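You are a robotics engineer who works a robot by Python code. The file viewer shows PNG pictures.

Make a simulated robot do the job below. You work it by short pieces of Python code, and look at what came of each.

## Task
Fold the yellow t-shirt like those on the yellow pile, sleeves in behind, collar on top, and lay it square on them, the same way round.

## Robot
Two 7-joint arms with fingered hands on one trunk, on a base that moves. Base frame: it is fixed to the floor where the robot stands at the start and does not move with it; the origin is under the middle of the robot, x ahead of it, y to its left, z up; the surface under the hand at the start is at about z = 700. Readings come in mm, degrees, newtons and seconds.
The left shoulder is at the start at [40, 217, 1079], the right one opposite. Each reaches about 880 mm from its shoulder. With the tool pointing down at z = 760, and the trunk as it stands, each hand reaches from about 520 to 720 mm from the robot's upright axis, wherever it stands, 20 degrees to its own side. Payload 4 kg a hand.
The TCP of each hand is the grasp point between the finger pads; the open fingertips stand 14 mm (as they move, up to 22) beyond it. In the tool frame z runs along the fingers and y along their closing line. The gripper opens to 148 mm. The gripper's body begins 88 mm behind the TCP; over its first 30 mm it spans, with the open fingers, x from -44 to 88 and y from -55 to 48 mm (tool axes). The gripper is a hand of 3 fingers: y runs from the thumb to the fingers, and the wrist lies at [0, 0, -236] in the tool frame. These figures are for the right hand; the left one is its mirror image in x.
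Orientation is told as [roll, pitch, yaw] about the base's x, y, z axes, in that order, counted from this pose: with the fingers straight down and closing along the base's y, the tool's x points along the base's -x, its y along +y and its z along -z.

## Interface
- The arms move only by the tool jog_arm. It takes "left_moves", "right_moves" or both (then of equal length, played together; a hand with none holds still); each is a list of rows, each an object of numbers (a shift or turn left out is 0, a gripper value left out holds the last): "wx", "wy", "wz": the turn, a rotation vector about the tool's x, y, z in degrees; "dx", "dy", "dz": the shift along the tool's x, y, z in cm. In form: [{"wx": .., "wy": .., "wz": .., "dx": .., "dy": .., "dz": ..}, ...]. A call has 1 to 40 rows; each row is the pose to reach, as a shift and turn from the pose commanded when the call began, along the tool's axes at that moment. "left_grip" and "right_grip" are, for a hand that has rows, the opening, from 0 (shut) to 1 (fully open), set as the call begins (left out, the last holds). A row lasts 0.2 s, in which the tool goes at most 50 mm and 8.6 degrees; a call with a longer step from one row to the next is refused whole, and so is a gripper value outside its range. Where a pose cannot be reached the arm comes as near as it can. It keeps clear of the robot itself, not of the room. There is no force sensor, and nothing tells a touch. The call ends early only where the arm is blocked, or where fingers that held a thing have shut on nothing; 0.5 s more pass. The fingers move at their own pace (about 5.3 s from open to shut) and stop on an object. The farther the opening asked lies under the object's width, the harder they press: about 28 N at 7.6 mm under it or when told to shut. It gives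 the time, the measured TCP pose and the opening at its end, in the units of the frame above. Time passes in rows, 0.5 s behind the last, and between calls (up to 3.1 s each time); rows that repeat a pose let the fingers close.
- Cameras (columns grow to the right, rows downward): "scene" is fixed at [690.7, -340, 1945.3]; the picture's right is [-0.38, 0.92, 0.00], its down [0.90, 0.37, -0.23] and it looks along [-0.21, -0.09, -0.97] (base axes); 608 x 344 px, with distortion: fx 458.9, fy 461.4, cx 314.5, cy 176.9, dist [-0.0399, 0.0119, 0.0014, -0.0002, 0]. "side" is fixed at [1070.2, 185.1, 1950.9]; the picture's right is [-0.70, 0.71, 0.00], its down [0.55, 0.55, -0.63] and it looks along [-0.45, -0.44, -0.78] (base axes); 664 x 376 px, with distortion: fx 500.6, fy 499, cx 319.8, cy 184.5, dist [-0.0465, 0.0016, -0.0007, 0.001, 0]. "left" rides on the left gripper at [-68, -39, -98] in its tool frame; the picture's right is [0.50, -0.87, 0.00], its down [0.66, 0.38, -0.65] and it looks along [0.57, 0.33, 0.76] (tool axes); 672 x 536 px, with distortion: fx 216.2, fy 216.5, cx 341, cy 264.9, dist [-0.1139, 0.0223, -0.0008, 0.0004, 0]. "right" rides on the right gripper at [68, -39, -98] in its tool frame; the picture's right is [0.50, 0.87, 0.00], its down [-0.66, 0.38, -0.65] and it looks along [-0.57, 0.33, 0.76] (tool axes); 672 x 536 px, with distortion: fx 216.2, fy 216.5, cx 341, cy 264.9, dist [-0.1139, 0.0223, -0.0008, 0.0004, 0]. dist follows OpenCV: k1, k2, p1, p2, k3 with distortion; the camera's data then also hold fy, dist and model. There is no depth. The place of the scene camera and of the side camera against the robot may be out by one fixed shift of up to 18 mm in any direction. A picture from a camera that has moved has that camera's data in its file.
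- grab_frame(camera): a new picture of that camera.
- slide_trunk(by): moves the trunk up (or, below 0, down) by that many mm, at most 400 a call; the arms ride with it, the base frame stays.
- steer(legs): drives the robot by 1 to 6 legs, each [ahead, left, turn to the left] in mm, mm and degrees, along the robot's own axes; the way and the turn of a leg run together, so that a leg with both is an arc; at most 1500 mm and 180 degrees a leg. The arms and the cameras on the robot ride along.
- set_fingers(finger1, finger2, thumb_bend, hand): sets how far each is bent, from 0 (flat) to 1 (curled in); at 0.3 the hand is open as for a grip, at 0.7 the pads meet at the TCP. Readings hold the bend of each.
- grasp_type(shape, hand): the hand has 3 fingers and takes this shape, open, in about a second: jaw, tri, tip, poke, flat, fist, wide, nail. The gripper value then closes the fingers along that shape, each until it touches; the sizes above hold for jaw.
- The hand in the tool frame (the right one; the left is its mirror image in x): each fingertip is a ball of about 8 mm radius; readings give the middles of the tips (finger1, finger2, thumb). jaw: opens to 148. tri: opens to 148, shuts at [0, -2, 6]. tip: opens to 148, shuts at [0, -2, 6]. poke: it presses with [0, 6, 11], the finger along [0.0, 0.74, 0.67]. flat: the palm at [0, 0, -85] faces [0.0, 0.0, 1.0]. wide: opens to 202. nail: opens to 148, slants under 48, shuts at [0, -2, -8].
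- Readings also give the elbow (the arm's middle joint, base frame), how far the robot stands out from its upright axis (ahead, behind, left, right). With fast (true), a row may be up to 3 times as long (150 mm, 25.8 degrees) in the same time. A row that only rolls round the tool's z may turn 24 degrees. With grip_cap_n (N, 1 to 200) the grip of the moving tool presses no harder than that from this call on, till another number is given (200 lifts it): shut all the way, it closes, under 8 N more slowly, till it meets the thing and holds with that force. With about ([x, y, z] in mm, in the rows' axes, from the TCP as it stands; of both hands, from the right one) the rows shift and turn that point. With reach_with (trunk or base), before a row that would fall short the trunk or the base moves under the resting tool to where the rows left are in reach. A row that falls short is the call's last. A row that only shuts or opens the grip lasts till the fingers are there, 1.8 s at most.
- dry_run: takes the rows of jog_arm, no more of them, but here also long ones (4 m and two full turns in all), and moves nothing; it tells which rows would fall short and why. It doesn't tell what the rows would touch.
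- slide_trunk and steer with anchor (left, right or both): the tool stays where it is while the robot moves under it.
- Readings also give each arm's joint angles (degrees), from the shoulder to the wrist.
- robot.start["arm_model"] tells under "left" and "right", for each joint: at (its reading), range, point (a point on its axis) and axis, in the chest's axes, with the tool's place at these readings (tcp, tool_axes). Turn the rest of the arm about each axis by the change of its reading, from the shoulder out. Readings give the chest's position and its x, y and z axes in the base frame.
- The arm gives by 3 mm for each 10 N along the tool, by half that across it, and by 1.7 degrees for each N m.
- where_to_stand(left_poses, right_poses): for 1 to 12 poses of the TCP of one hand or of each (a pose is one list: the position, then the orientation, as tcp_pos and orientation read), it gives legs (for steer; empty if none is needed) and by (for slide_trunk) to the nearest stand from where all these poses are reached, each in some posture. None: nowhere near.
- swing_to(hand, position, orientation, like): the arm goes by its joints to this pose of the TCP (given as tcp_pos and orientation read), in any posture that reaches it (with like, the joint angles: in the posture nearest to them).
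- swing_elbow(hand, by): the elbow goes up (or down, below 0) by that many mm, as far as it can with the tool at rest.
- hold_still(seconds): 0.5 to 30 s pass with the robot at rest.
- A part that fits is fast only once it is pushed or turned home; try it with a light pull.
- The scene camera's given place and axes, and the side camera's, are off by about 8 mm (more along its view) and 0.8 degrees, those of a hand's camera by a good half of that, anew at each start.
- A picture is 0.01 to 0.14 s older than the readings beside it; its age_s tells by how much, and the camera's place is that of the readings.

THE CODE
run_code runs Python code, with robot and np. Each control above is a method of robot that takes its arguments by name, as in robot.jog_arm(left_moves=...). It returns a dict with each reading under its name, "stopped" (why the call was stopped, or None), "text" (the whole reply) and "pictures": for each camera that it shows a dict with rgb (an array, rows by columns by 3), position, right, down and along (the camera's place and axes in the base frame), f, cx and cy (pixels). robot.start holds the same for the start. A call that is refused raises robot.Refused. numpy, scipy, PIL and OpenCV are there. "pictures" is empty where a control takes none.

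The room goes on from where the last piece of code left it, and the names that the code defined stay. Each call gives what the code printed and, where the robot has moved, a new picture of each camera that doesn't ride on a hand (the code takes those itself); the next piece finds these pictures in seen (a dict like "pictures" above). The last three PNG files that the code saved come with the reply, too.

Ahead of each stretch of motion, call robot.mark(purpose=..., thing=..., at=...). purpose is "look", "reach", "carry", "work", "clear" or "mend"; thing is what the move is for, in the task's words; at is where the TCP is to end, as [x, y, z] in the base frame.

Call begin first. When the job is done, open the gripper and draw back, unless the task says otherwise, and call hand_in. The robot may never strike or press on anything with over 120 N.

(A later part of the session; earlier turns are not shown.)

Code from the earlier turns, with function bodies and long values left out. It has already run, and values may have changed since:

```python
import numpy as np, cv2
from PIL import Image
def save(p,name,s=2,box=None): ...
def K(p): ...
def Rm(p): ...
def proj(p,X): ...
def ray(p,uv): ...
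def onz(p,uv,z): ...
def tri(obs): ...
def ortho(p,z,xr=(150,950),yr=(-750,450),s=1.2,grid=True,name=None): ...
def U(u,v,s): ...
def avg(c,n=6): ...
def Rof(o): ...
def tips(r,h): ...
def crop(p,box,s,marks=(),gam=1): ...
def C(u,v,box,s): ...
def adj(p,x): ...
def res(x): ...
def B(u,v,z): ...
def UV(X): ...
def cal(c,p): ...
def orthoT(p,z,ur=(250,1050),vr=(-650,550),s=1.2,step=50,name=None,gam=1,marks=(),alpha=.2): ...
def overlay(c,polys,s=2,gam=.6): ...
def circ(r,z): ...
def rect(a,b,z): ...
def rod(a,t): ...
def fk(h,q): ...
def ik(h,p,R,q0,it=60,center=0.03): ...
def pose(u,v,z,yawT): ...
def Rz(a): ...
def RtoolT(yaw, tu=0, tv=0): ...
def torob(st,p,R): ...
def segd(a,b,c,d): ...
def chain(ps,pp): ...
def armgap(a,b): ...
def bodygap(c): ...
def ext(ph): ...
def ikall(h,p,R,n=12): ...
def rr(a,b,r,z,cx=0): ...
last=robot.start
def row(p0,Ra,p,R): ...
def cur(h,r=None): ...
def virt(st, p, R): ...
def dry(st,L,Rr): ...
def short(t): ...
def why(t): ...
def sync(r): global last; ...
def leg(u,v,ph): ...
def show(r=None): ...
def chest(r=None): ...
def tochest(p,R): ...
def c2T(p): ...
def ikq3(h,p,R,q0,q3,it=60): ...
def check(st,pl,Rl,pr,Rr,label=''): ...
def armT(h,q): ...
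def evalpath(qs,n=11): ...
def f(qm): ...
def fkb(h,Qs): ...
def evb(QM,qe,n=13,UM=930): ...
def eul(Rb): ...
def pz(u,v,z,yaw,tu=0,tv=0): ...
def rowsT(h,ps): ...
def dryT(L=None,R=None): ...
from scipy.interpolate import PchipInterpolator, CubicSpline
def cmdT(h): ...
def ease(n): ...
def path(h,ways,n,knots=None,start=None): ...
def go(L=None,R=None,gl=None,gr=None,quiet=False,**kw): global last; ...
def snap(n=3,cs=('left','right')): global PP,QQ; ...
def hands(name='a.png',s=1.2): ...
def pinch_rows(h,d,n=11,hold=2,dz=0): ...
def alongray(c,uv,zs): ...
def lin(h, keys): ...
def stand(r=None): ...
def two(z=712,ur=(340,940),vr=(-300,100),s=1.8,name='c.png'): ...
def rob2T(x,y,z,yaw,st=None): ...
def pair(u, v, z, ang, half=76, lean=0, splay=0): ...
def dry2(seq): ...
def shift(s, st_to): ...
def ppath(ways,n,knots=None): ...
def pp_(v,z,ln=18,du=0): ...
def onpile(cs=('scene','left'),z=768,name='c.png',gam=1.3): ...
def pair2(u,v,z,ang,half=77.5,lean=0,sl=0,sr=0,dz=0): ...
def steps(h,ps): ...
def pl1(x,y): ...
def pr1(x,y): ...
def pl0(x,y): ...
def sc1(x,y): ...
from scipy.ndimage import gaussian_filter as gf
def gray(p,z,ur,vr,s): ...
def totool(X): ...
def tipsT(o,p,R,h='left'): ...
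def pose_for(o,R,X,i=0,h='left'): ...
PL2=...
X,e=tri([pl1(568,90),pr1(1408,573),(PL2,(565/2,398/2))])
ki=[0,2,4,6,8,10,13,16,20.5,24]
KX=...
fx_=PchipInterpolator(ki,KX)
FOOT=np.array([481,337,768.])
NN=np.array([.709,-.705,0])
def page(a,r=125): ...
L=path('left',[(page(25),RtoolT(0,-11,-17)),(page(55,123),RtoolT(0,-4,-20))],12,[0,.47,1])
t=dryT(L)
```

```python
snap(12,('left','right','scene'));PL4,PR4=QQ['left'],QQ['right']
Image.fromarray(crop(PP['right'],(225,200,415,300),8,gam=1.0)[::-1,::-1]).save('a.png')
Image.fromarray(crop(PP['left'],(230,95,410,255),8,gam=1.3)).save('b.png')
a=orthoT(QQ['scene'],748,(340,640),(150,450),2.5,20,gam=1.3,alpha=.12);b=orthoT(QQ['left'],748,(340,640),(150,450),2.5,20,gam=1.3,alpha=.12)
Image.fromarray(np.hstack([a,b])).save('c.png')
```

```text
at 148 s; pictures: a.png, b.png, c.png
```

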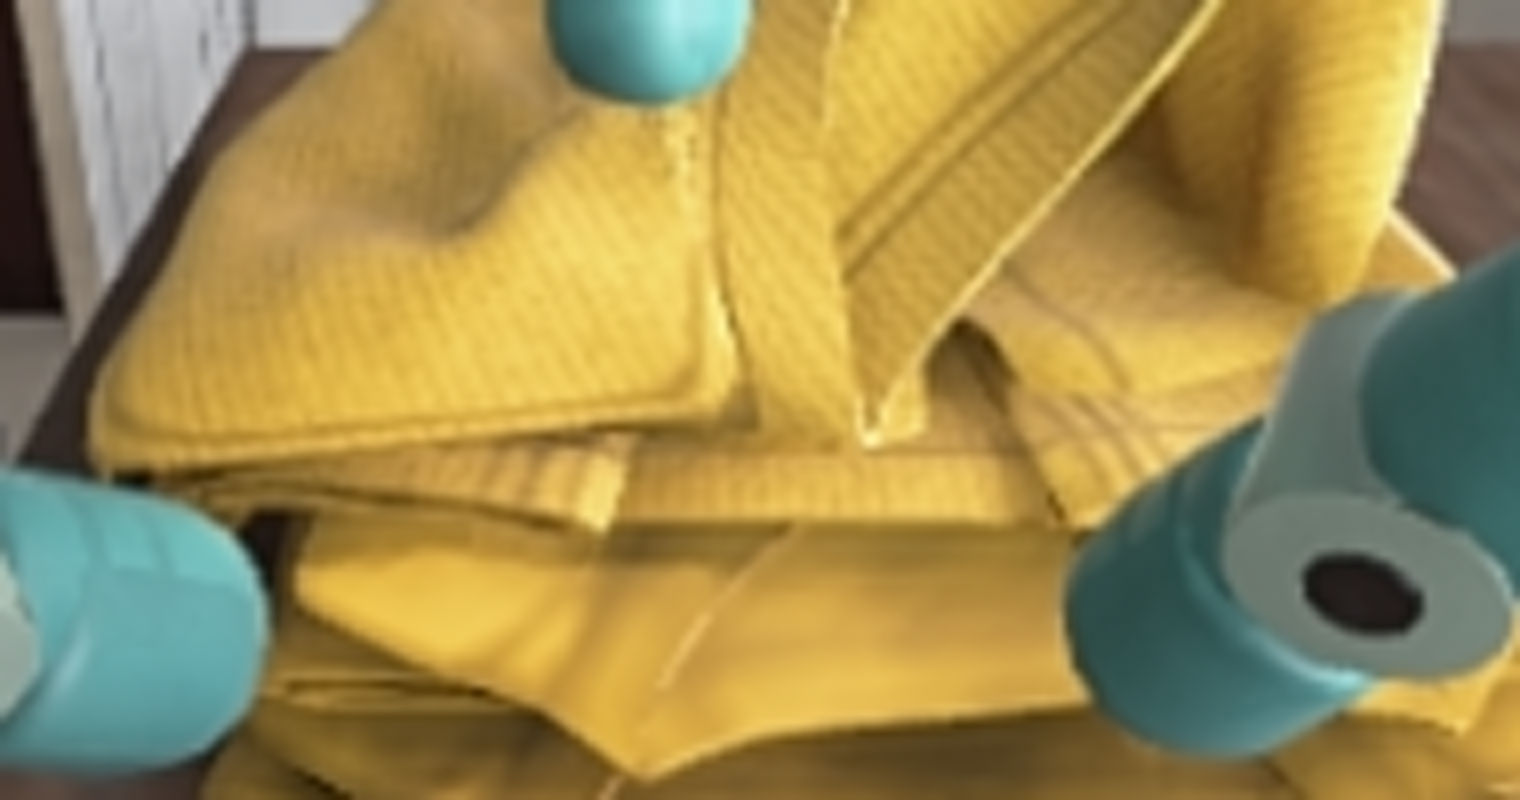

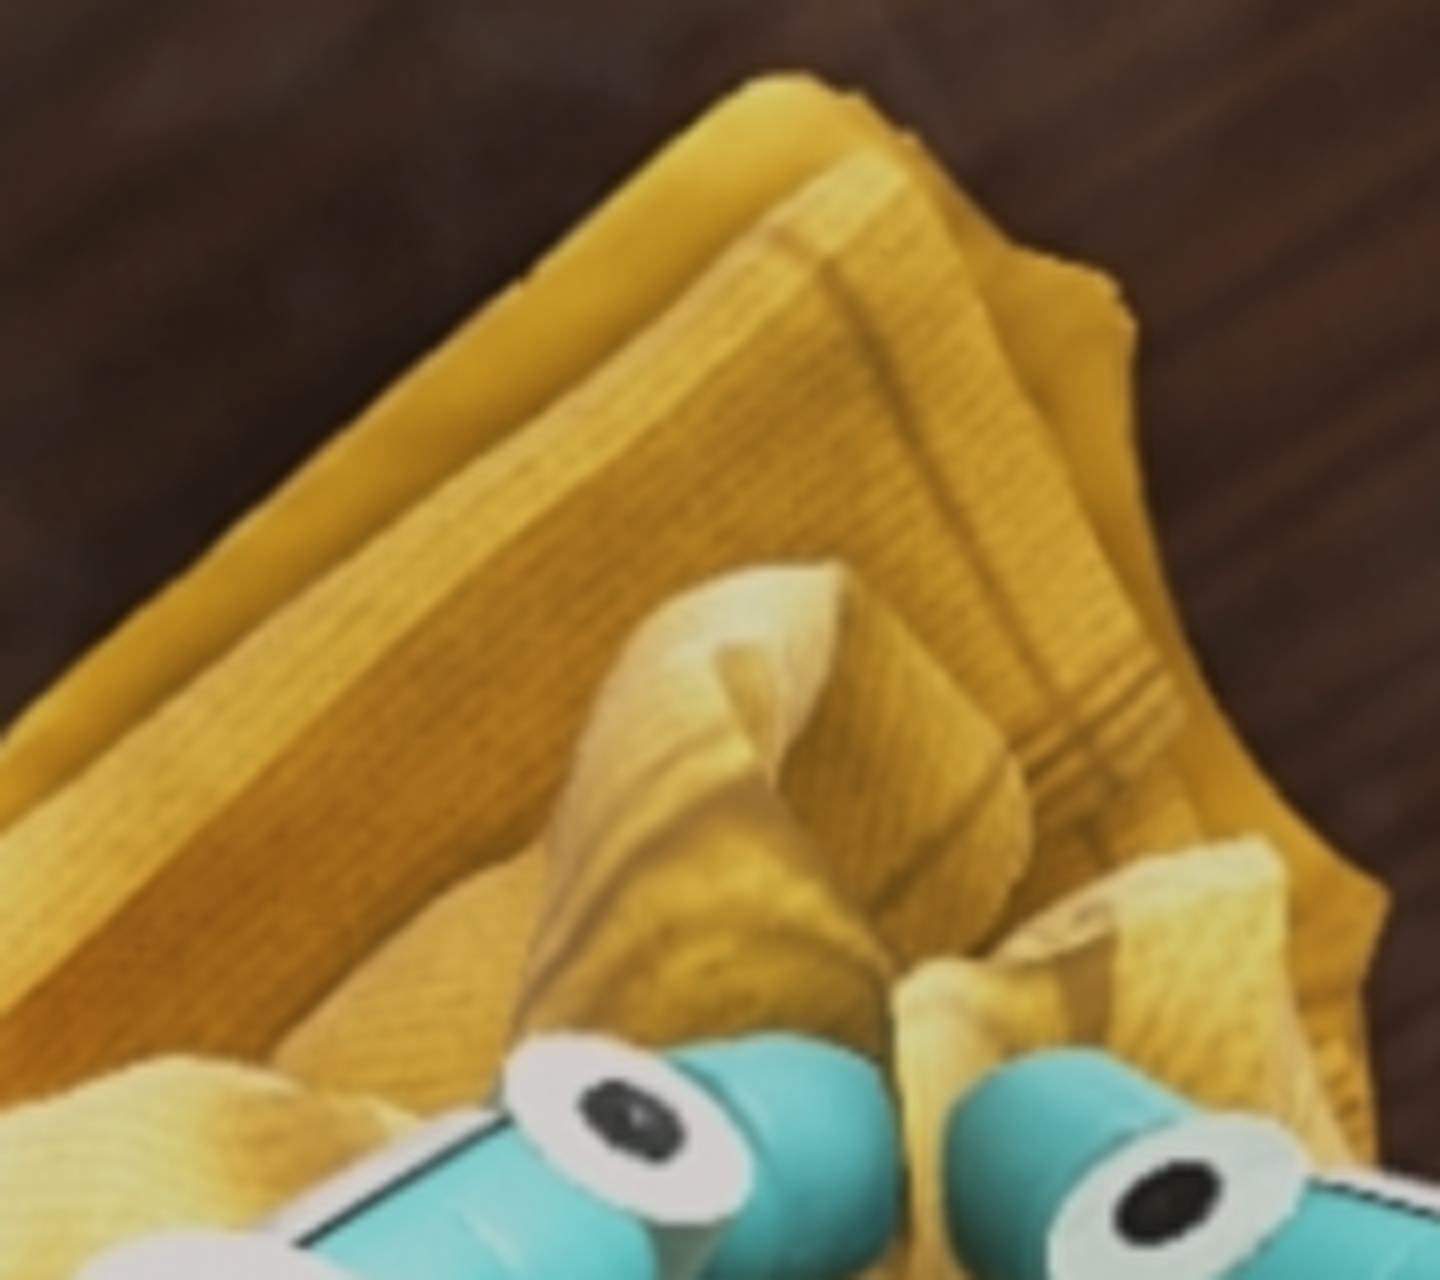

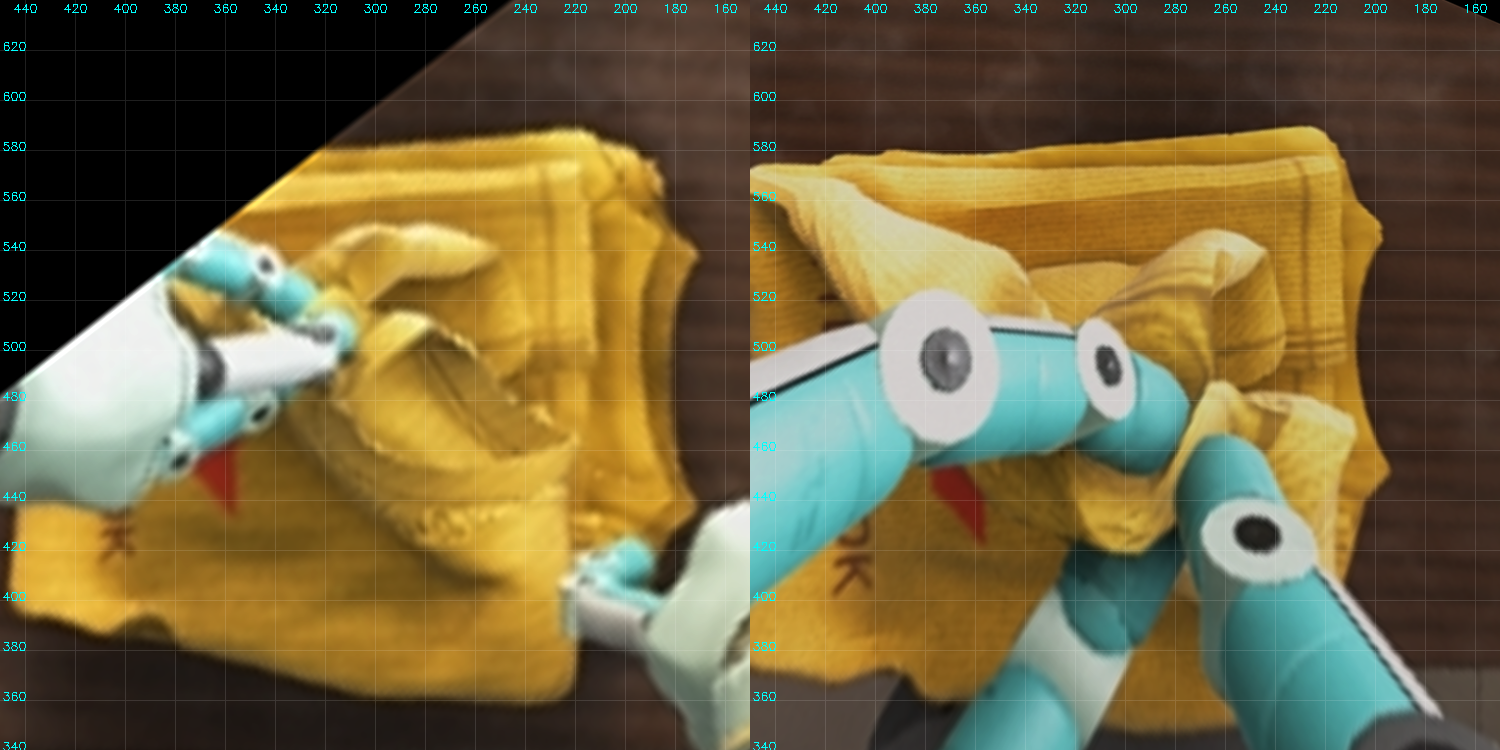

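```python
L=path('left',[(page(85,126),RtoolT(0,3,-22)),(page(118,130),RtoolT(0,10,-25))],13,[0,.48,1])
R=path('right',[pz(458,172,808,60,0,22)],13)
t=dryT(L,R);print(t,L[-1][0])
if 'every' in t:
    go(L,R)
    snap(10,('left','right','scene'));PL5,PR5,SC5=QQ['left'],QQ['right'],QQ['scene']
    save(PP['left'],'a.png',2);Image.fromarray(crop(PP['right'],(160,160,480,400),4,gam=1.1)[::-1,::-1]).save('b.png')
    a=orthoT(QQ['scene'],748,(340,640),(150,450),2.5,20,gam=1.3,alpha=.12);b=orthoT(QQ['left'],748,(340,640),(150,450),2.5,20,gam=1.3,alpha=.12)
    Image.fromarray(np.hstack([a,b])).save('c.png')
```

```text
every row is in reach [437.72880606 380.02706873 882.78318707]
t 151.5 stopped None stand (65.3, 302.6, 0.4, 1148.9)
  left uv [437.8 379.2 882.3] err [ 0.1 -0.8 -0.5] ori [-24.9, -9.6, -15.4] open 0.0 q [81, 45, -92, 137, -133, 76, -19] elbow [ 380.  757. 1105.]
     tips [[-8.0, 4.0, 7.6], [8.7, 4.5, 6.4], [0.3, -9.2, 6.8]] z [875.2 873.3 880. ] bend [0.68, 0.69, 0.7]
  right uv [458.3 172.3 807.6] err [ 0.3  0.3 -0.4] ori [11.4, -18.9, 42.8] open 65.3 q [49, 47, -61, 123, 104, -97, -53] elbow [ 324. -159.  985.]
     tips [[35.4, 20.1, 5.4], [-35.2, 20.5, 5.7], [0.3, -39.8, 5.8]] z [794.9 817.5 794.7] bend [0.53, 0.53, 0.52]
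at 156 s; pictures: scene, side, a.png, b.png, c.png
```

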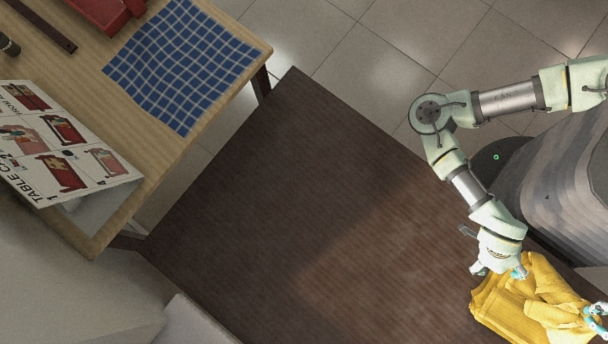

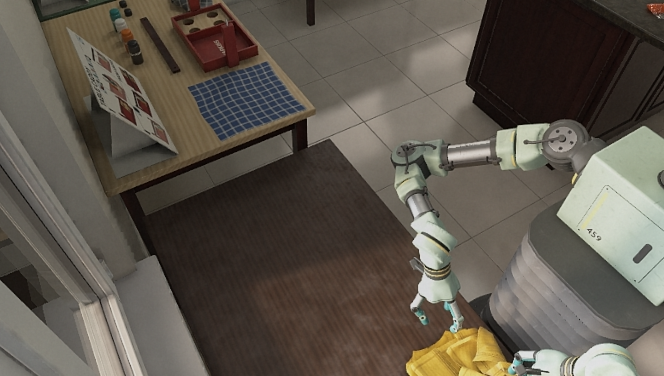

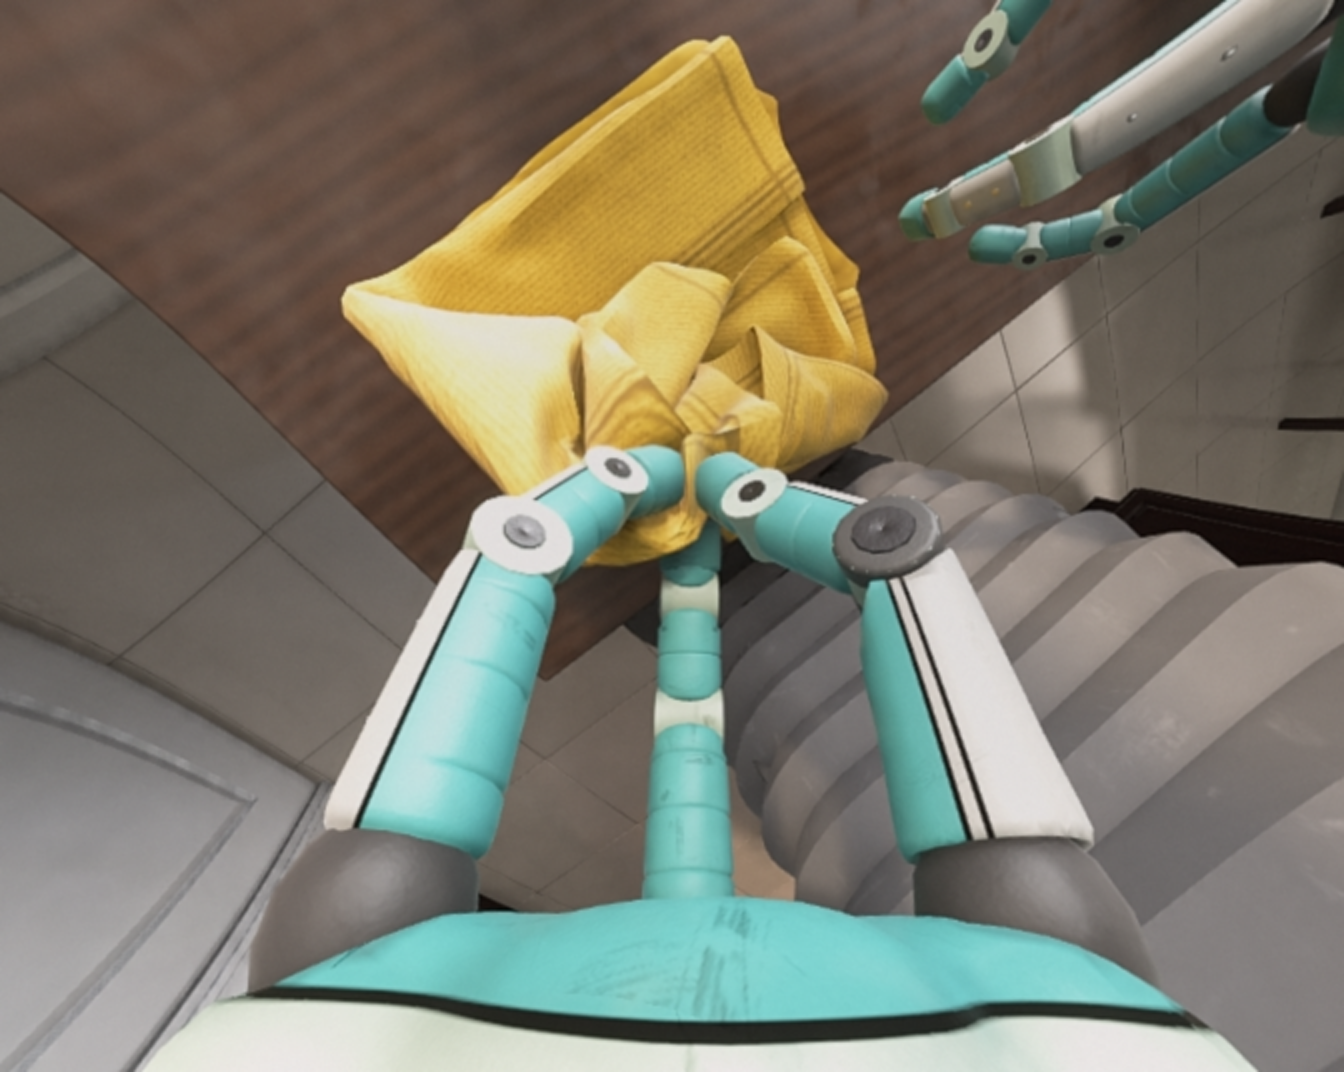

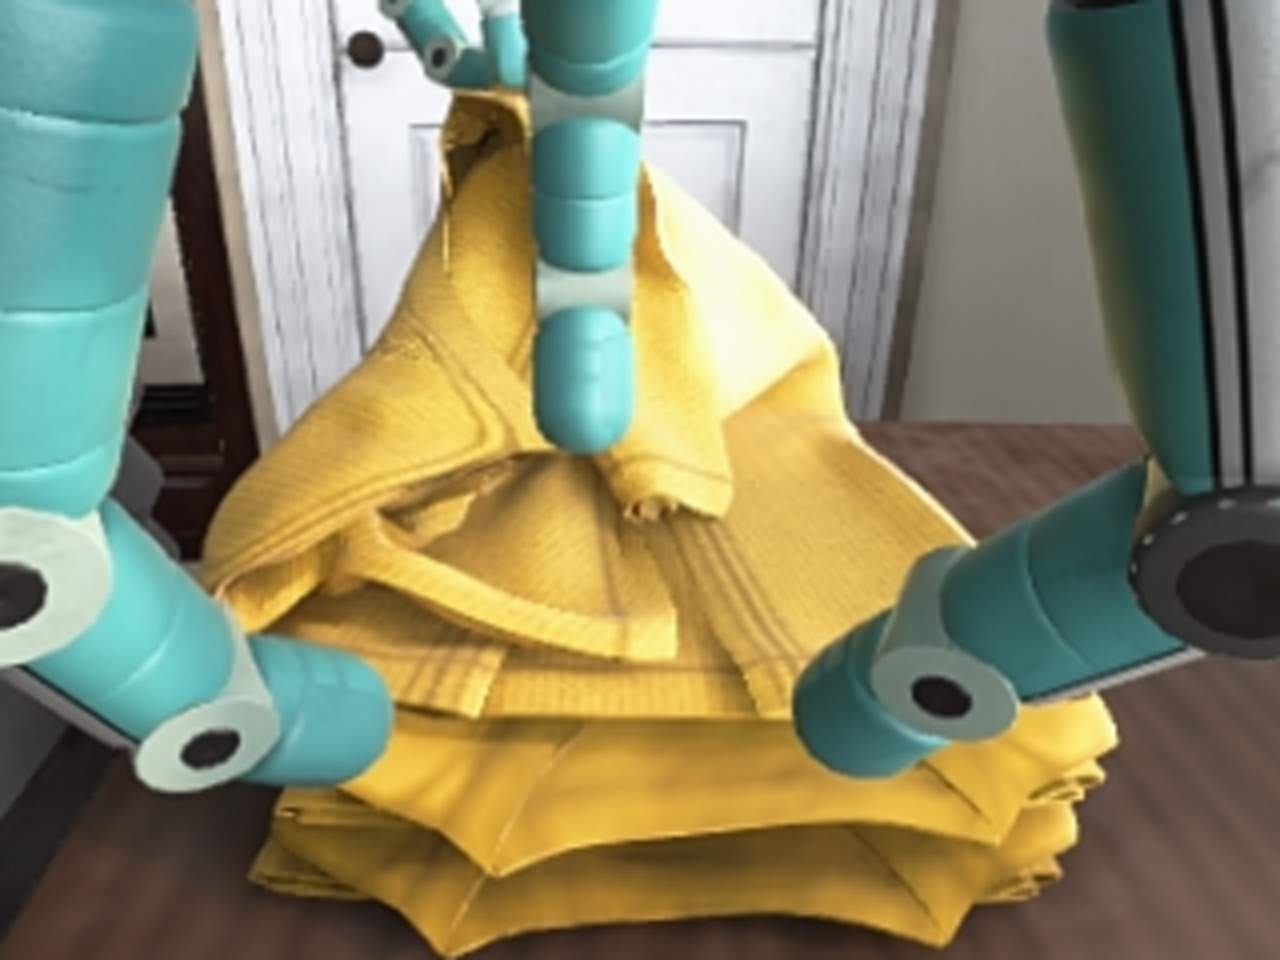

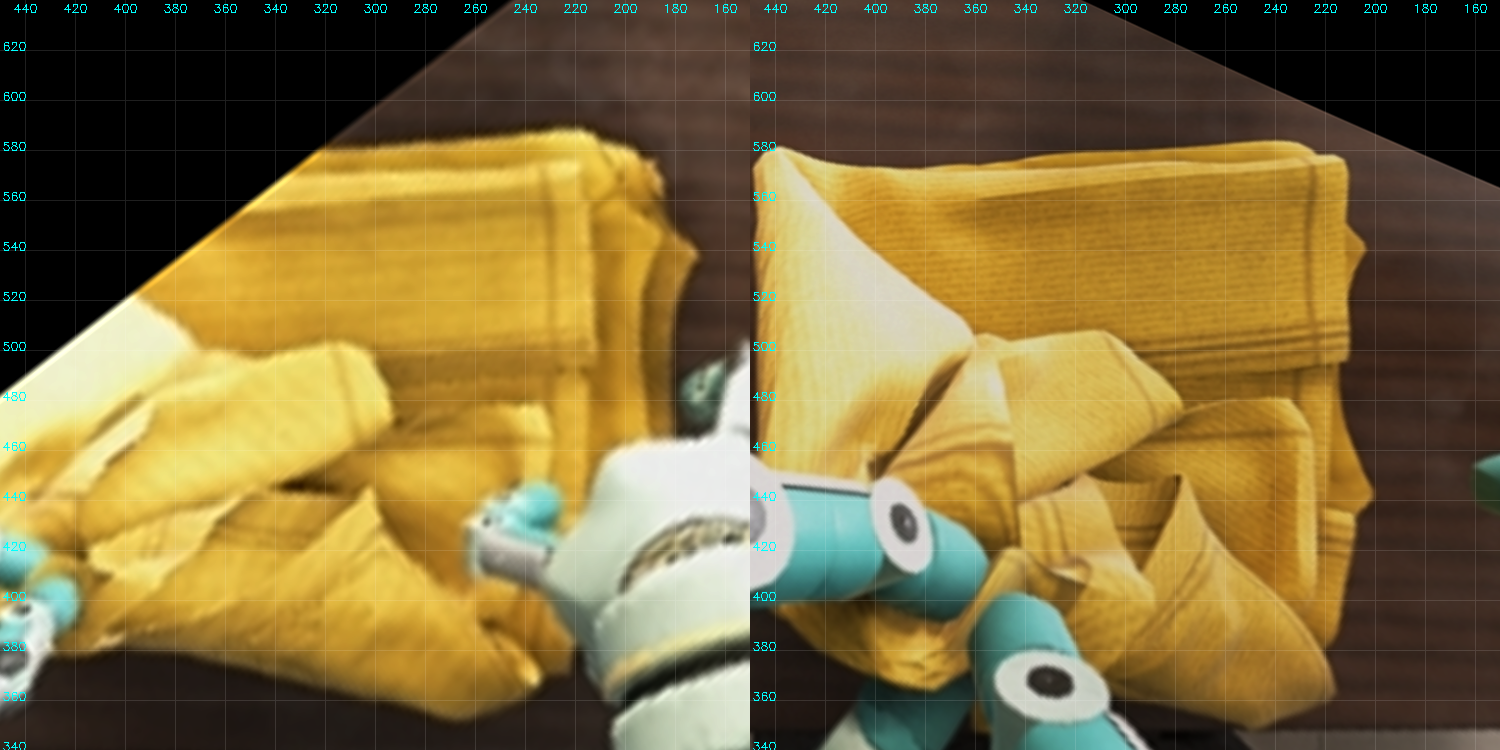

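```python
Image.fromarray(crop(PP['right'],(270,210,440,310),9,gam=1.2)[::-1,::-1]).save('a.png')
Image.fromarray(crop(PP['left'],(275,80,455,245),7,gam=1.4)).save('b.png')
```

```text
at 156 s; pictures: a.png, b.png
```

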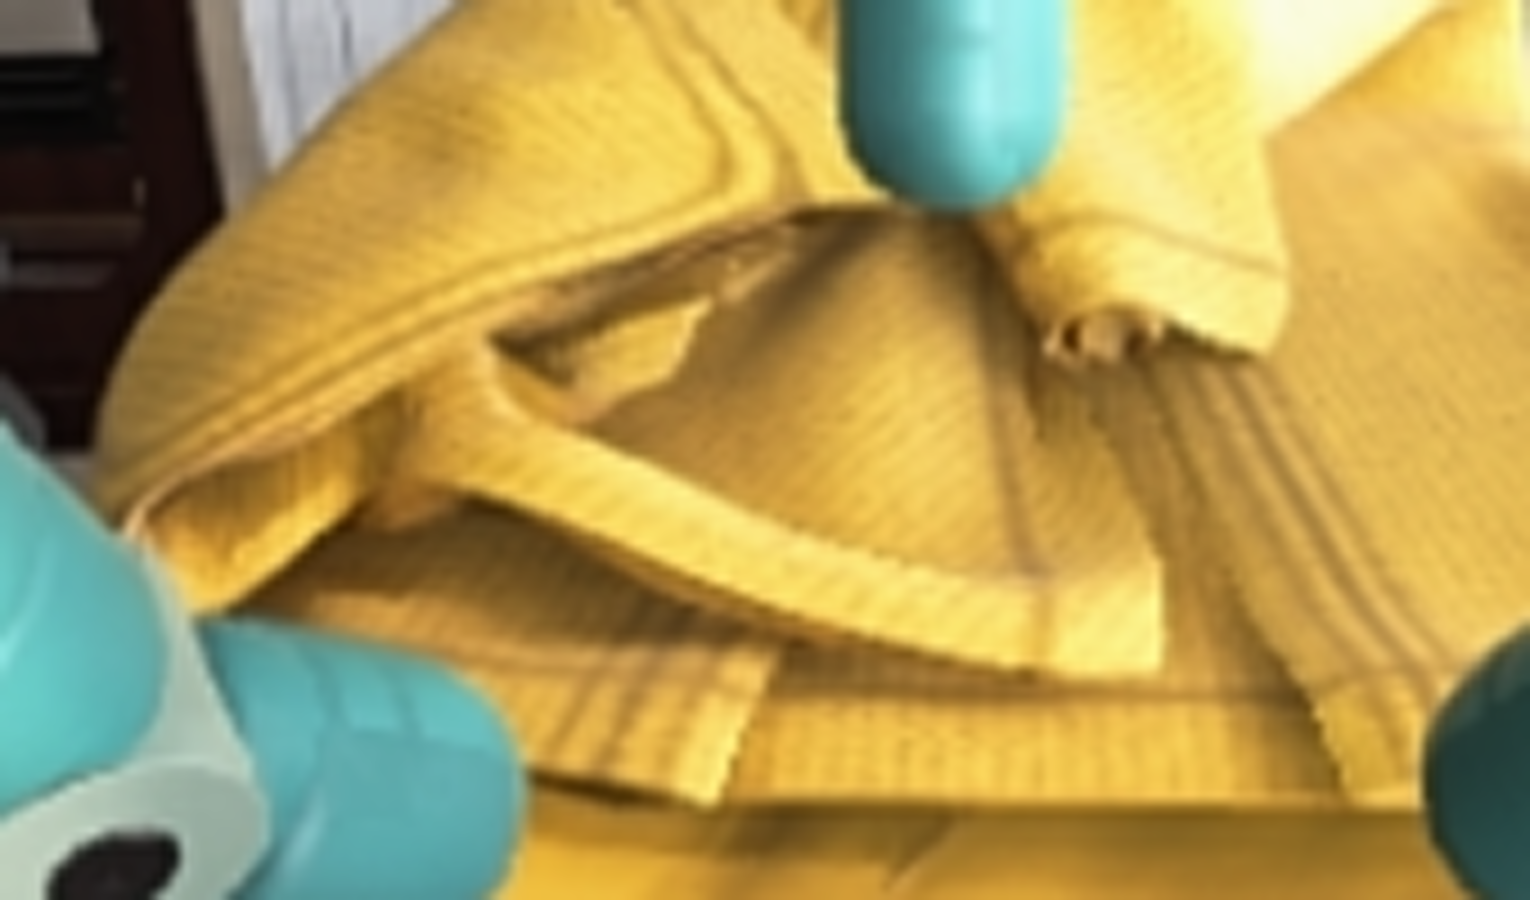

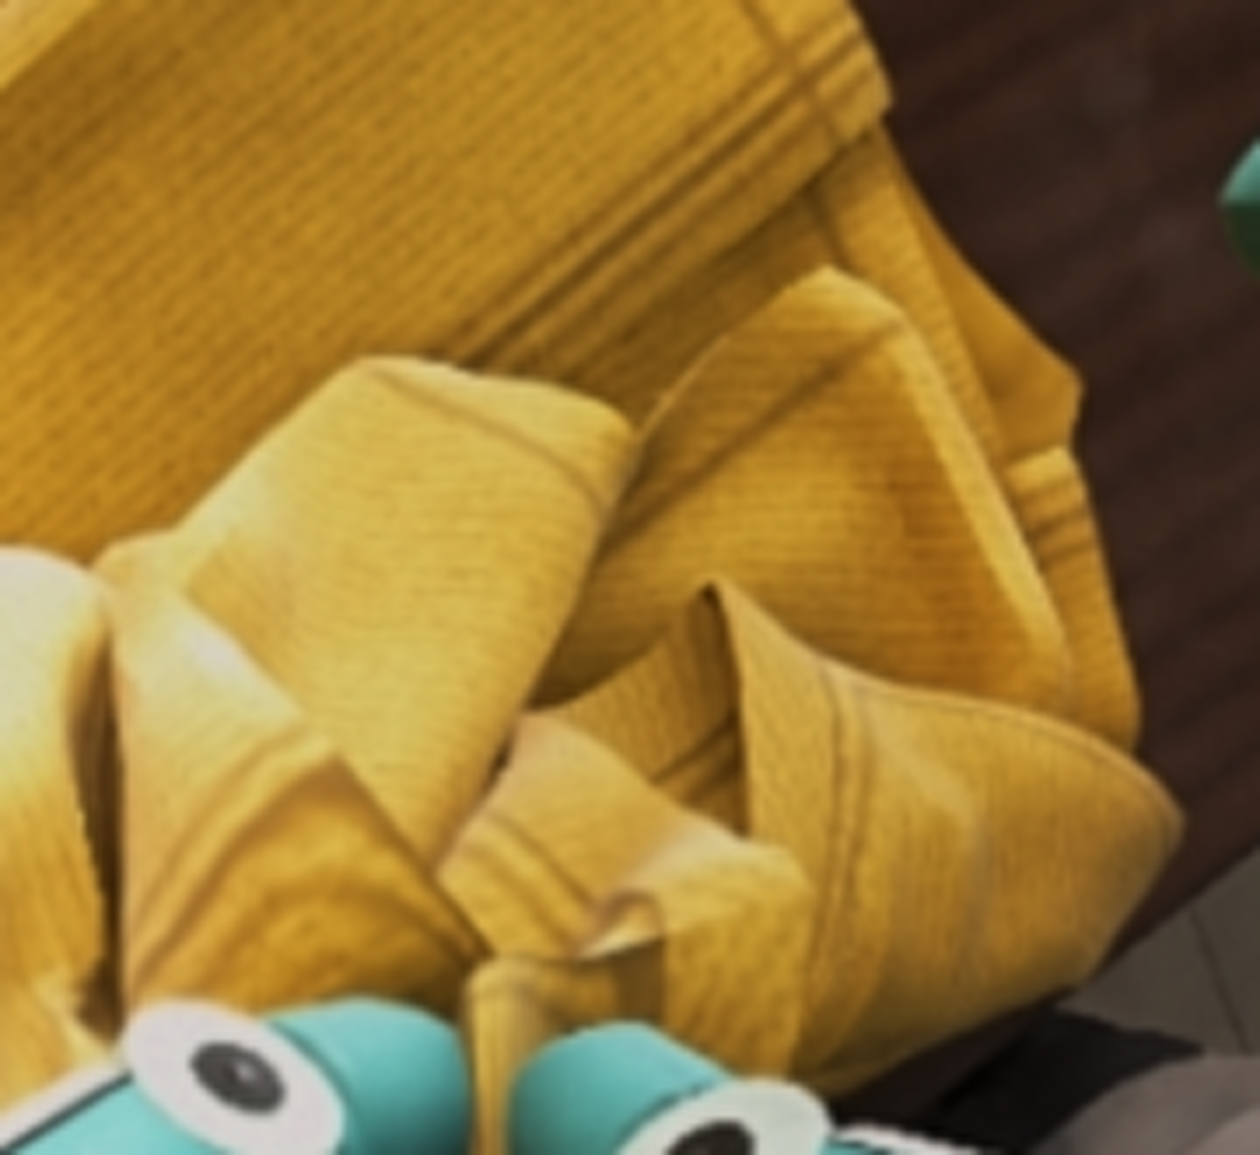

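```python
def l5(x,y): return (PL5,(275+(x+.5)/7-.5,80+(y+.5)/7-.5))
def r5(x,y): return (PR5,(270+(1529-x+.5)/9-.5,210+(899-y+.5)/9-.5))
F={'sleeve tip top':[l5(828,268),r5(1158,565)],
'sleeve seam at rim':[l5(885,328),r5(1035,580)],
'rim inner':[l5(1055,665),r5(520,420)],
'hem near flap corner':[l5(1068,447),r5(715,802)],
'hem near flap seam':[l5(1008,468),r5(775,655)],
'hem far flap corner':[l5(880,118),r5(1352,797)],
'hem far flap seam':[l5(810,185),r5(1305,690)],
'near shoulder':[l5(1183,822),r5(130,525)],
'far cuff a':[l5(370,360),r5(1285,290)],
'far cuff b':[l5(630,425),r5(1045,350)],
}
for k,o in F.items():
    X,e=tri(o);print(k,UV(X).round(1),e)
ur=(380,580);vr=(200,330);zs=np.arange(735,790,1.);sc=[]
for z in zs:
    a=gray(PL5,z,ur,vr,1.5);b=gray(PR5,z,ur,vr,1.5)
    a=gf(a,1)-gf(a,4);b=gf(b,1)-gf(b,4)
    sc.append(gf(a*b,7)/np.sqrt(gf(a*a,7)*gf(b*b,7)+1e-3))
sc=np.array(sc);Z=zs[sc.argmax(0)];Cf=sc.max(0)
print('v  ',list(range(320,205,-10)))
for u in range(570,385,-15):
    print(u,' '.join('%3d(%1d)'%(Z[int((ur[1]-u)*1.5),int((vr[1]-v)*1.5)],Cf[int((ur[1]-u)*1.5),int((vr[1]-v)*1.5)]*10) for v in range(320,205,-10)))
a=orthoT(PL5,752,(350,520),(190,340),5,10,gam=1.4,alpha=.12);b=orthoT(PR5,752,(350,520),(190,340),5,10,gam=1.2,alpha=.12)
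Image.fromarray(np.hstack([a,b])).save('c.png')
```

```text
sleeve tip top [480.5 240.4 757.8] [0.0, 0.0]
sleeve seam at rim [467.8 236.6 758.4] [0.5, 0.5]
rim inner [412.8 244.3 773.7] [0.9, 0.9]
hem near flap corner [435.1 210.2 750.9] [0.7, 0.7]
hem near flap seam [439.7 226.2 756.6] [1.0, 1.0]
hem far flap corner [495.9 214.1 747.8] [1.1, 1.1]
hem far flap seam [493.8 230.8 748.5] [1.6, 1.6]
near shoulder [374.4 231.2 769. ] [1.2, 1.2]
far cuff a [506.3 310.6 758.1] [0.2, 0.2]
far cuff b [474.7 283.4 762.1] [3.4, 3.4]
v   [320, 310, 300, 290, 280, 270, 260, 250, 240, 230, 220, 210]
570 756(5) 756(5) 755(5) 782(5) 756(5) 788(6) 786(4) 778(3) 755(4) 746(3) 746(4) 741(5)
555 758(5) 758(5) 758(4) 758(4) 788(2) 787(4) 785(4) 738(2) 737(2) 737(1) 737(2) 736(2)
540 751(3) 751(5) 751(5) 751(5) 750(3) 751(2) 778(2) 748(1) 746(2) 746(4) 776(4) 758(2)
525 750(4) 750(5) 750(5) 750(6) 750(6) 750(5) 750(3) 739(1) 775(1) 768(2) 768(1) 746(2)
510 766(8) 755(7) 754(3) 751(6) 751(8) 751(9) 751(9) 751(8) 752(5) 753(2) 761(2) 776(2)
495 771(5) 738(2) 755(1) 751(2) 751(6) 751(9) 751(9) 751(8) 751(7) 752(6) 752(5) 749(4)
480 737(3) 739(3) 783(3) 768(3) 767(4) 753(6) 753(6) 754(8) 749(7) 737(4) 747(5) 748(7)
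465 781(3) 774(2) 767(5) 785(5) 755(6) 753(8) 754(9) 754(8) 754(5) 753(3) 788(4) 779(4)
450 769(4) 773(2) 776(3) 780(3) 740(5) 772(4) 761(5) 745(3) 761(3) 747(6) 742(4) 754(3)
435 769(1) 769(2) 770(1) 743(5) 742(5) 781(3) 766(3) 765(2) 752(3) 752(2) 752(5) 736(6)
420 759(5) 768(5) 749(5) 745(6) 744(6) 782(6) 782(5) 771(2) 753(5) 772(4) 745(5) 753(5)
405 740(3) 757(3) 768(4) 746(3) 763(4) 747(4) 787(5) 783(2) 762(2) 762(4) 787(7) 779(5)
390 774(3) 770(3) 769(3) 741(2) 789(2) 789(3) 744(5) 744(5) 774(4) 773(2) 782(3) 736(3)
at 156 s; pictures: c.png
```

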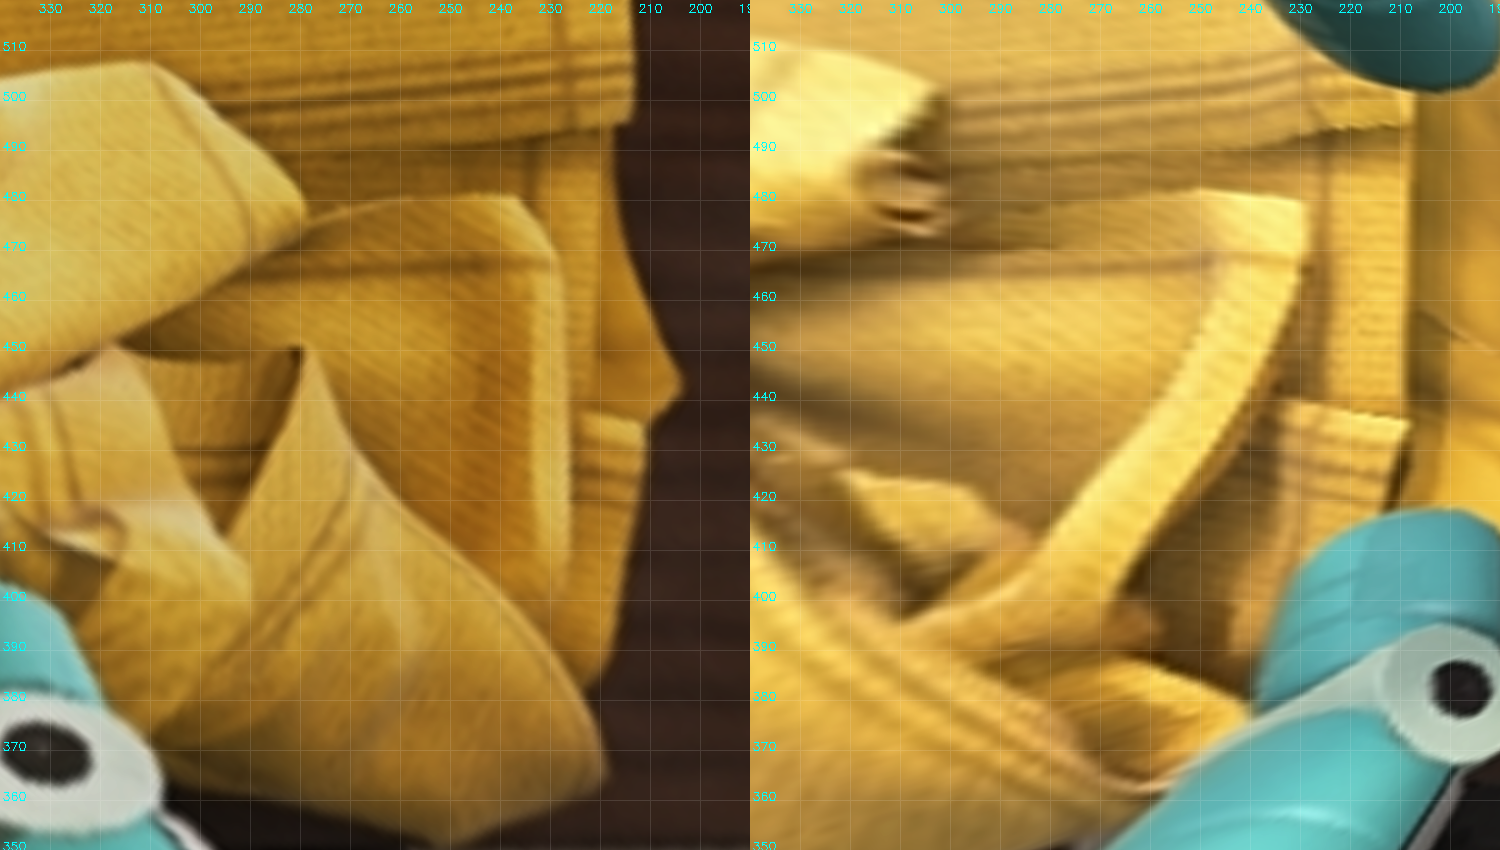

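```python
def r4(x,y): return (PR4,(225+(1519-x+.5)/8-.5,200+(799-y+.5)/8-.5))
print('hem near fold',[UV(onz(*r4(175,495),z)).round() for z in (735,740,745,750)])
Rp=RtoolT(0,-4,3)
pp_1=(np.array([455,243,766.]),Rp);print(tipsT(36,*pp_1,'right').round(1).tolist())
R=path('right',[pz(458,210,800,22,-2,10),(pp_1[0]+[0,-3,12],Rp)],13,[0,.6,1])
tail=[pp_1,pz(500,265,780,14,0,8),pz(536,287,772,27,0,12)]
Lh=[cmdT('left')]*14+[pz(462,385,905,0,8,-25)]*2
print(dryT(Lh,R+tail),steps('right',R))
```

```text
hem near fold [array([372., 238., 735.]), array([375., 231., 740.]), array([377., 224., 745.]), array([379., 217., 750.])]
[[432.2, 256.3, 762.3], [477.1, 256.3, 759.1], [454.5, 217.3, 758.7]]
every row is in reach (np.float64(9.1), np.float64(7.7))
at 156 s; pictures: scene, side
```

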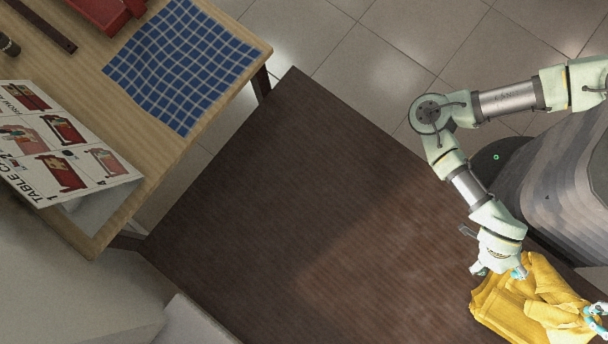

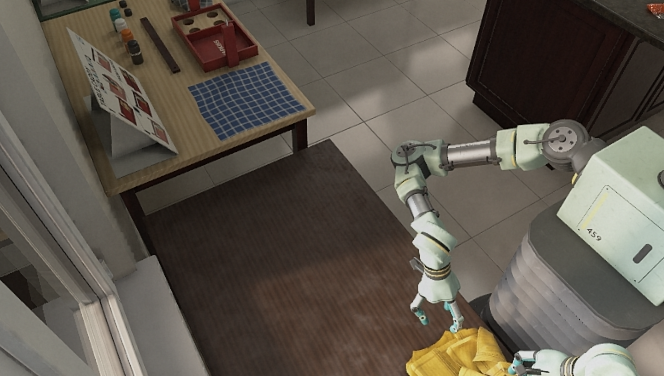

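```python
R=path('right',[pz(457,212,802,26,-2,11),(pp_1[0]+[0,-3,21],RtoolT(4,-4,4)),pp_1],17,[0,.4,.72,1])
t=dryT(None,R);print(t,steps('right',R))
if 'every' in t and steps('right',R)[1]<8.5:
    robot.mark(purpose='mend',thing="near sleeve of the yellow t-shirt: reach for its tip",at=B(*pp_1[0]).tolist())
    go(None,R,gr=38/148)
    print([UV(x).round(1) for x in tips(last,'right')])
    snap(8,('left','right'));PL6,PR6=QQ['left'],QQ['right']
    Image.fromarray(crop(PP['left'],(260,40,500,260),5,gam=1.3)).save('a.png');Image.fromarray(crop(PP['right'],(200,130,460,350),5,gam=1.1)[::-1,::-1]).save('b.png')
```

```text
every row is in reach (np.float64(10.3), np.float64(7.5))
t 159.4 stopped None stand (65.6, 303.3, 0.4, 1148.9)
  left uv [438.  379.6 882.3] err [ 0.3 -0.5 -0.5] ori [-25.0, -9.7, -15.3] open 0.0 q [81, 44, -92, 137, -133, 76, -19] elbow [ 380.  757. 1105.]
     tips [[-8.5, 4.1, 7.9], [8.5, 5.2, 6.2], [0.3, -9.2, 6.8]] z [875.  873.2 880. ] bend [0.68, 0.69, 0.7]
  right uv [455.5 243.2 765.4] err [ 0.5  0.2 -0.6] ori [3.1, 4.2, -15.3] open 38.9 q [65, 26, -86, 112, 105, -108, 30] elbow [ 418.  -45. 1006.]
     tips [[22.3, 13.4, 5.4], [-23.3, 13.3, 5.2], [0.1, -27.1, 6.4]] z [762.4 759.2 757.6] bend [0.6, 0.6, 0.6]
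[array([432.9, 256.8, 762.4]), array([478.4, 256.8, 759.2]), array([454.8, 216.5, 757.6])]
at 162 s; pictures: scene, side, a.png, b.png
```

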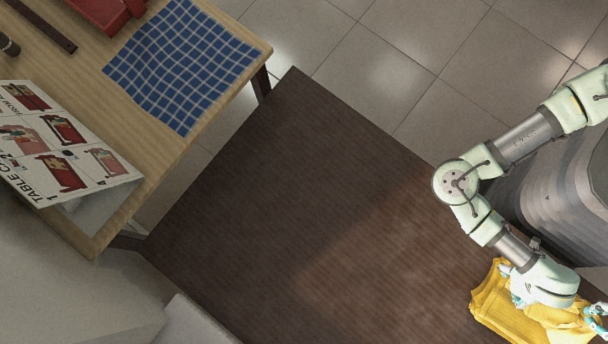

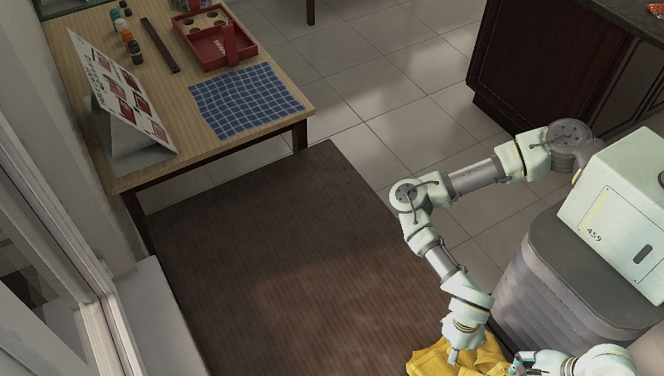

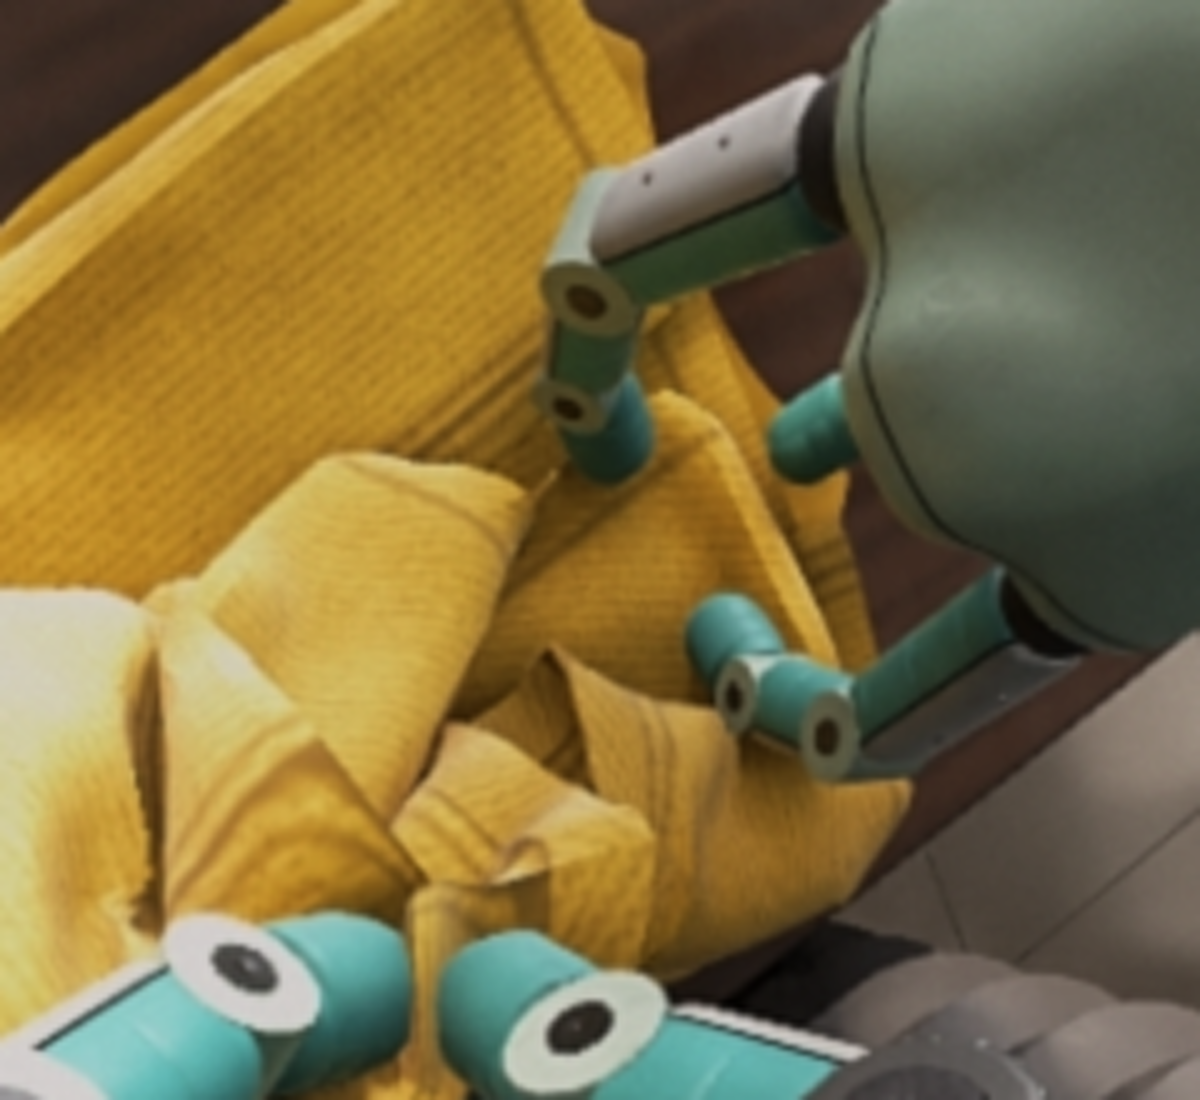

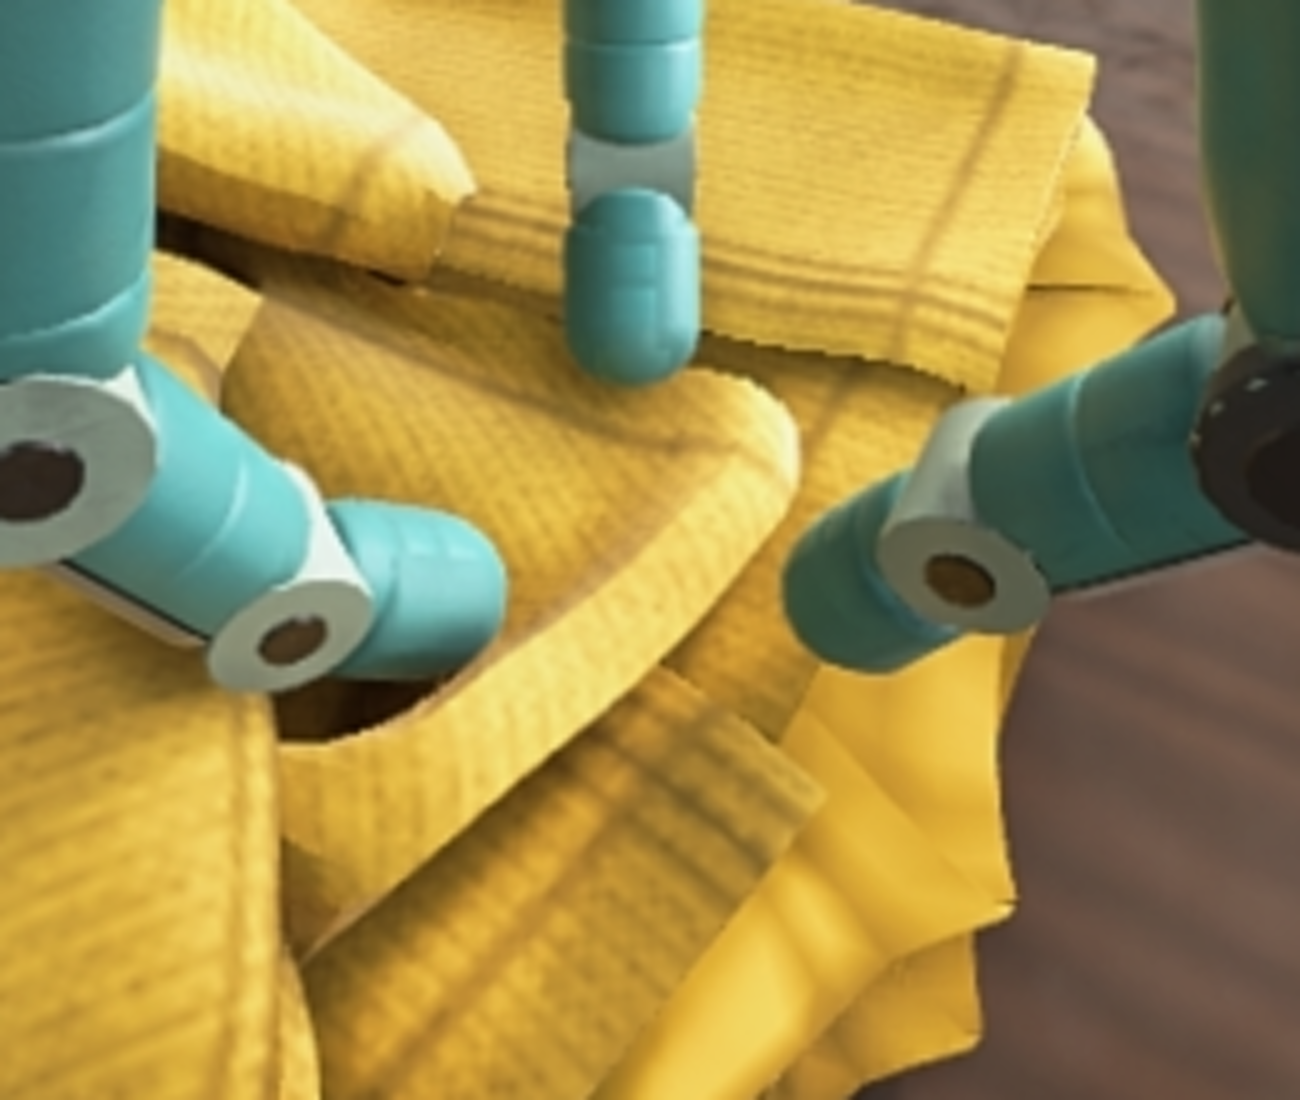

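```python
R=pinch_rows('right',(2,4),7,2)
robot.mark(purpose='mend',thing="near sleeve of the yellow t-shirt: pinch its tip",at=B(*R[-1][0]).tolist())
go(None,R,gr=0)
snap(8,('left','right'))
Image.fromarray(crop(PP['left'],(260,40,500,260),5,gam=1.3)).save('a.png');Image.fromarray(crop(PP['right'],(200,130,460,350),5,gam=1.1)[::-1,::-1]).save('b.png')
```

```text
t 165.7 stopped None stand (65.7, 303.4, 0.4, 1149.0)
  left uv [438.  379.6 882.3] err [ 0.3 -0.5 -0.5] ori [-25.0, -9.7, -15.3] open 0.0 q [81, 44, -92, 137, -133, 76, -19] elbow [ 380.  757. 1105.]
     tips [[-8.5, 4.1, 7.9], [8.5, 5.2, 6.2], [0.3, -9.2, 6.8]] z [875.  873.2 880. ] bend [0.68, 0.69, 0.7]
  right uv [457.1 247.6 765.5] err [ 0.1  0.6 -0.5] ori [3.1, 4.2, -15.3] open 0.0 q [65, 26, -86, 112, 105, -108, 30] elbow [ 420.  -41. 1006.]
     tips [[5.6, 4.9, 7.1], [-5.5, 5.4, 7.1], [0.2, -3.3, 6.3]] z [759.1 758.3 759.1] bend [0.7, 0.7, 0.7]
at 166 s; pictures: scene, side, a.png, b.png
```

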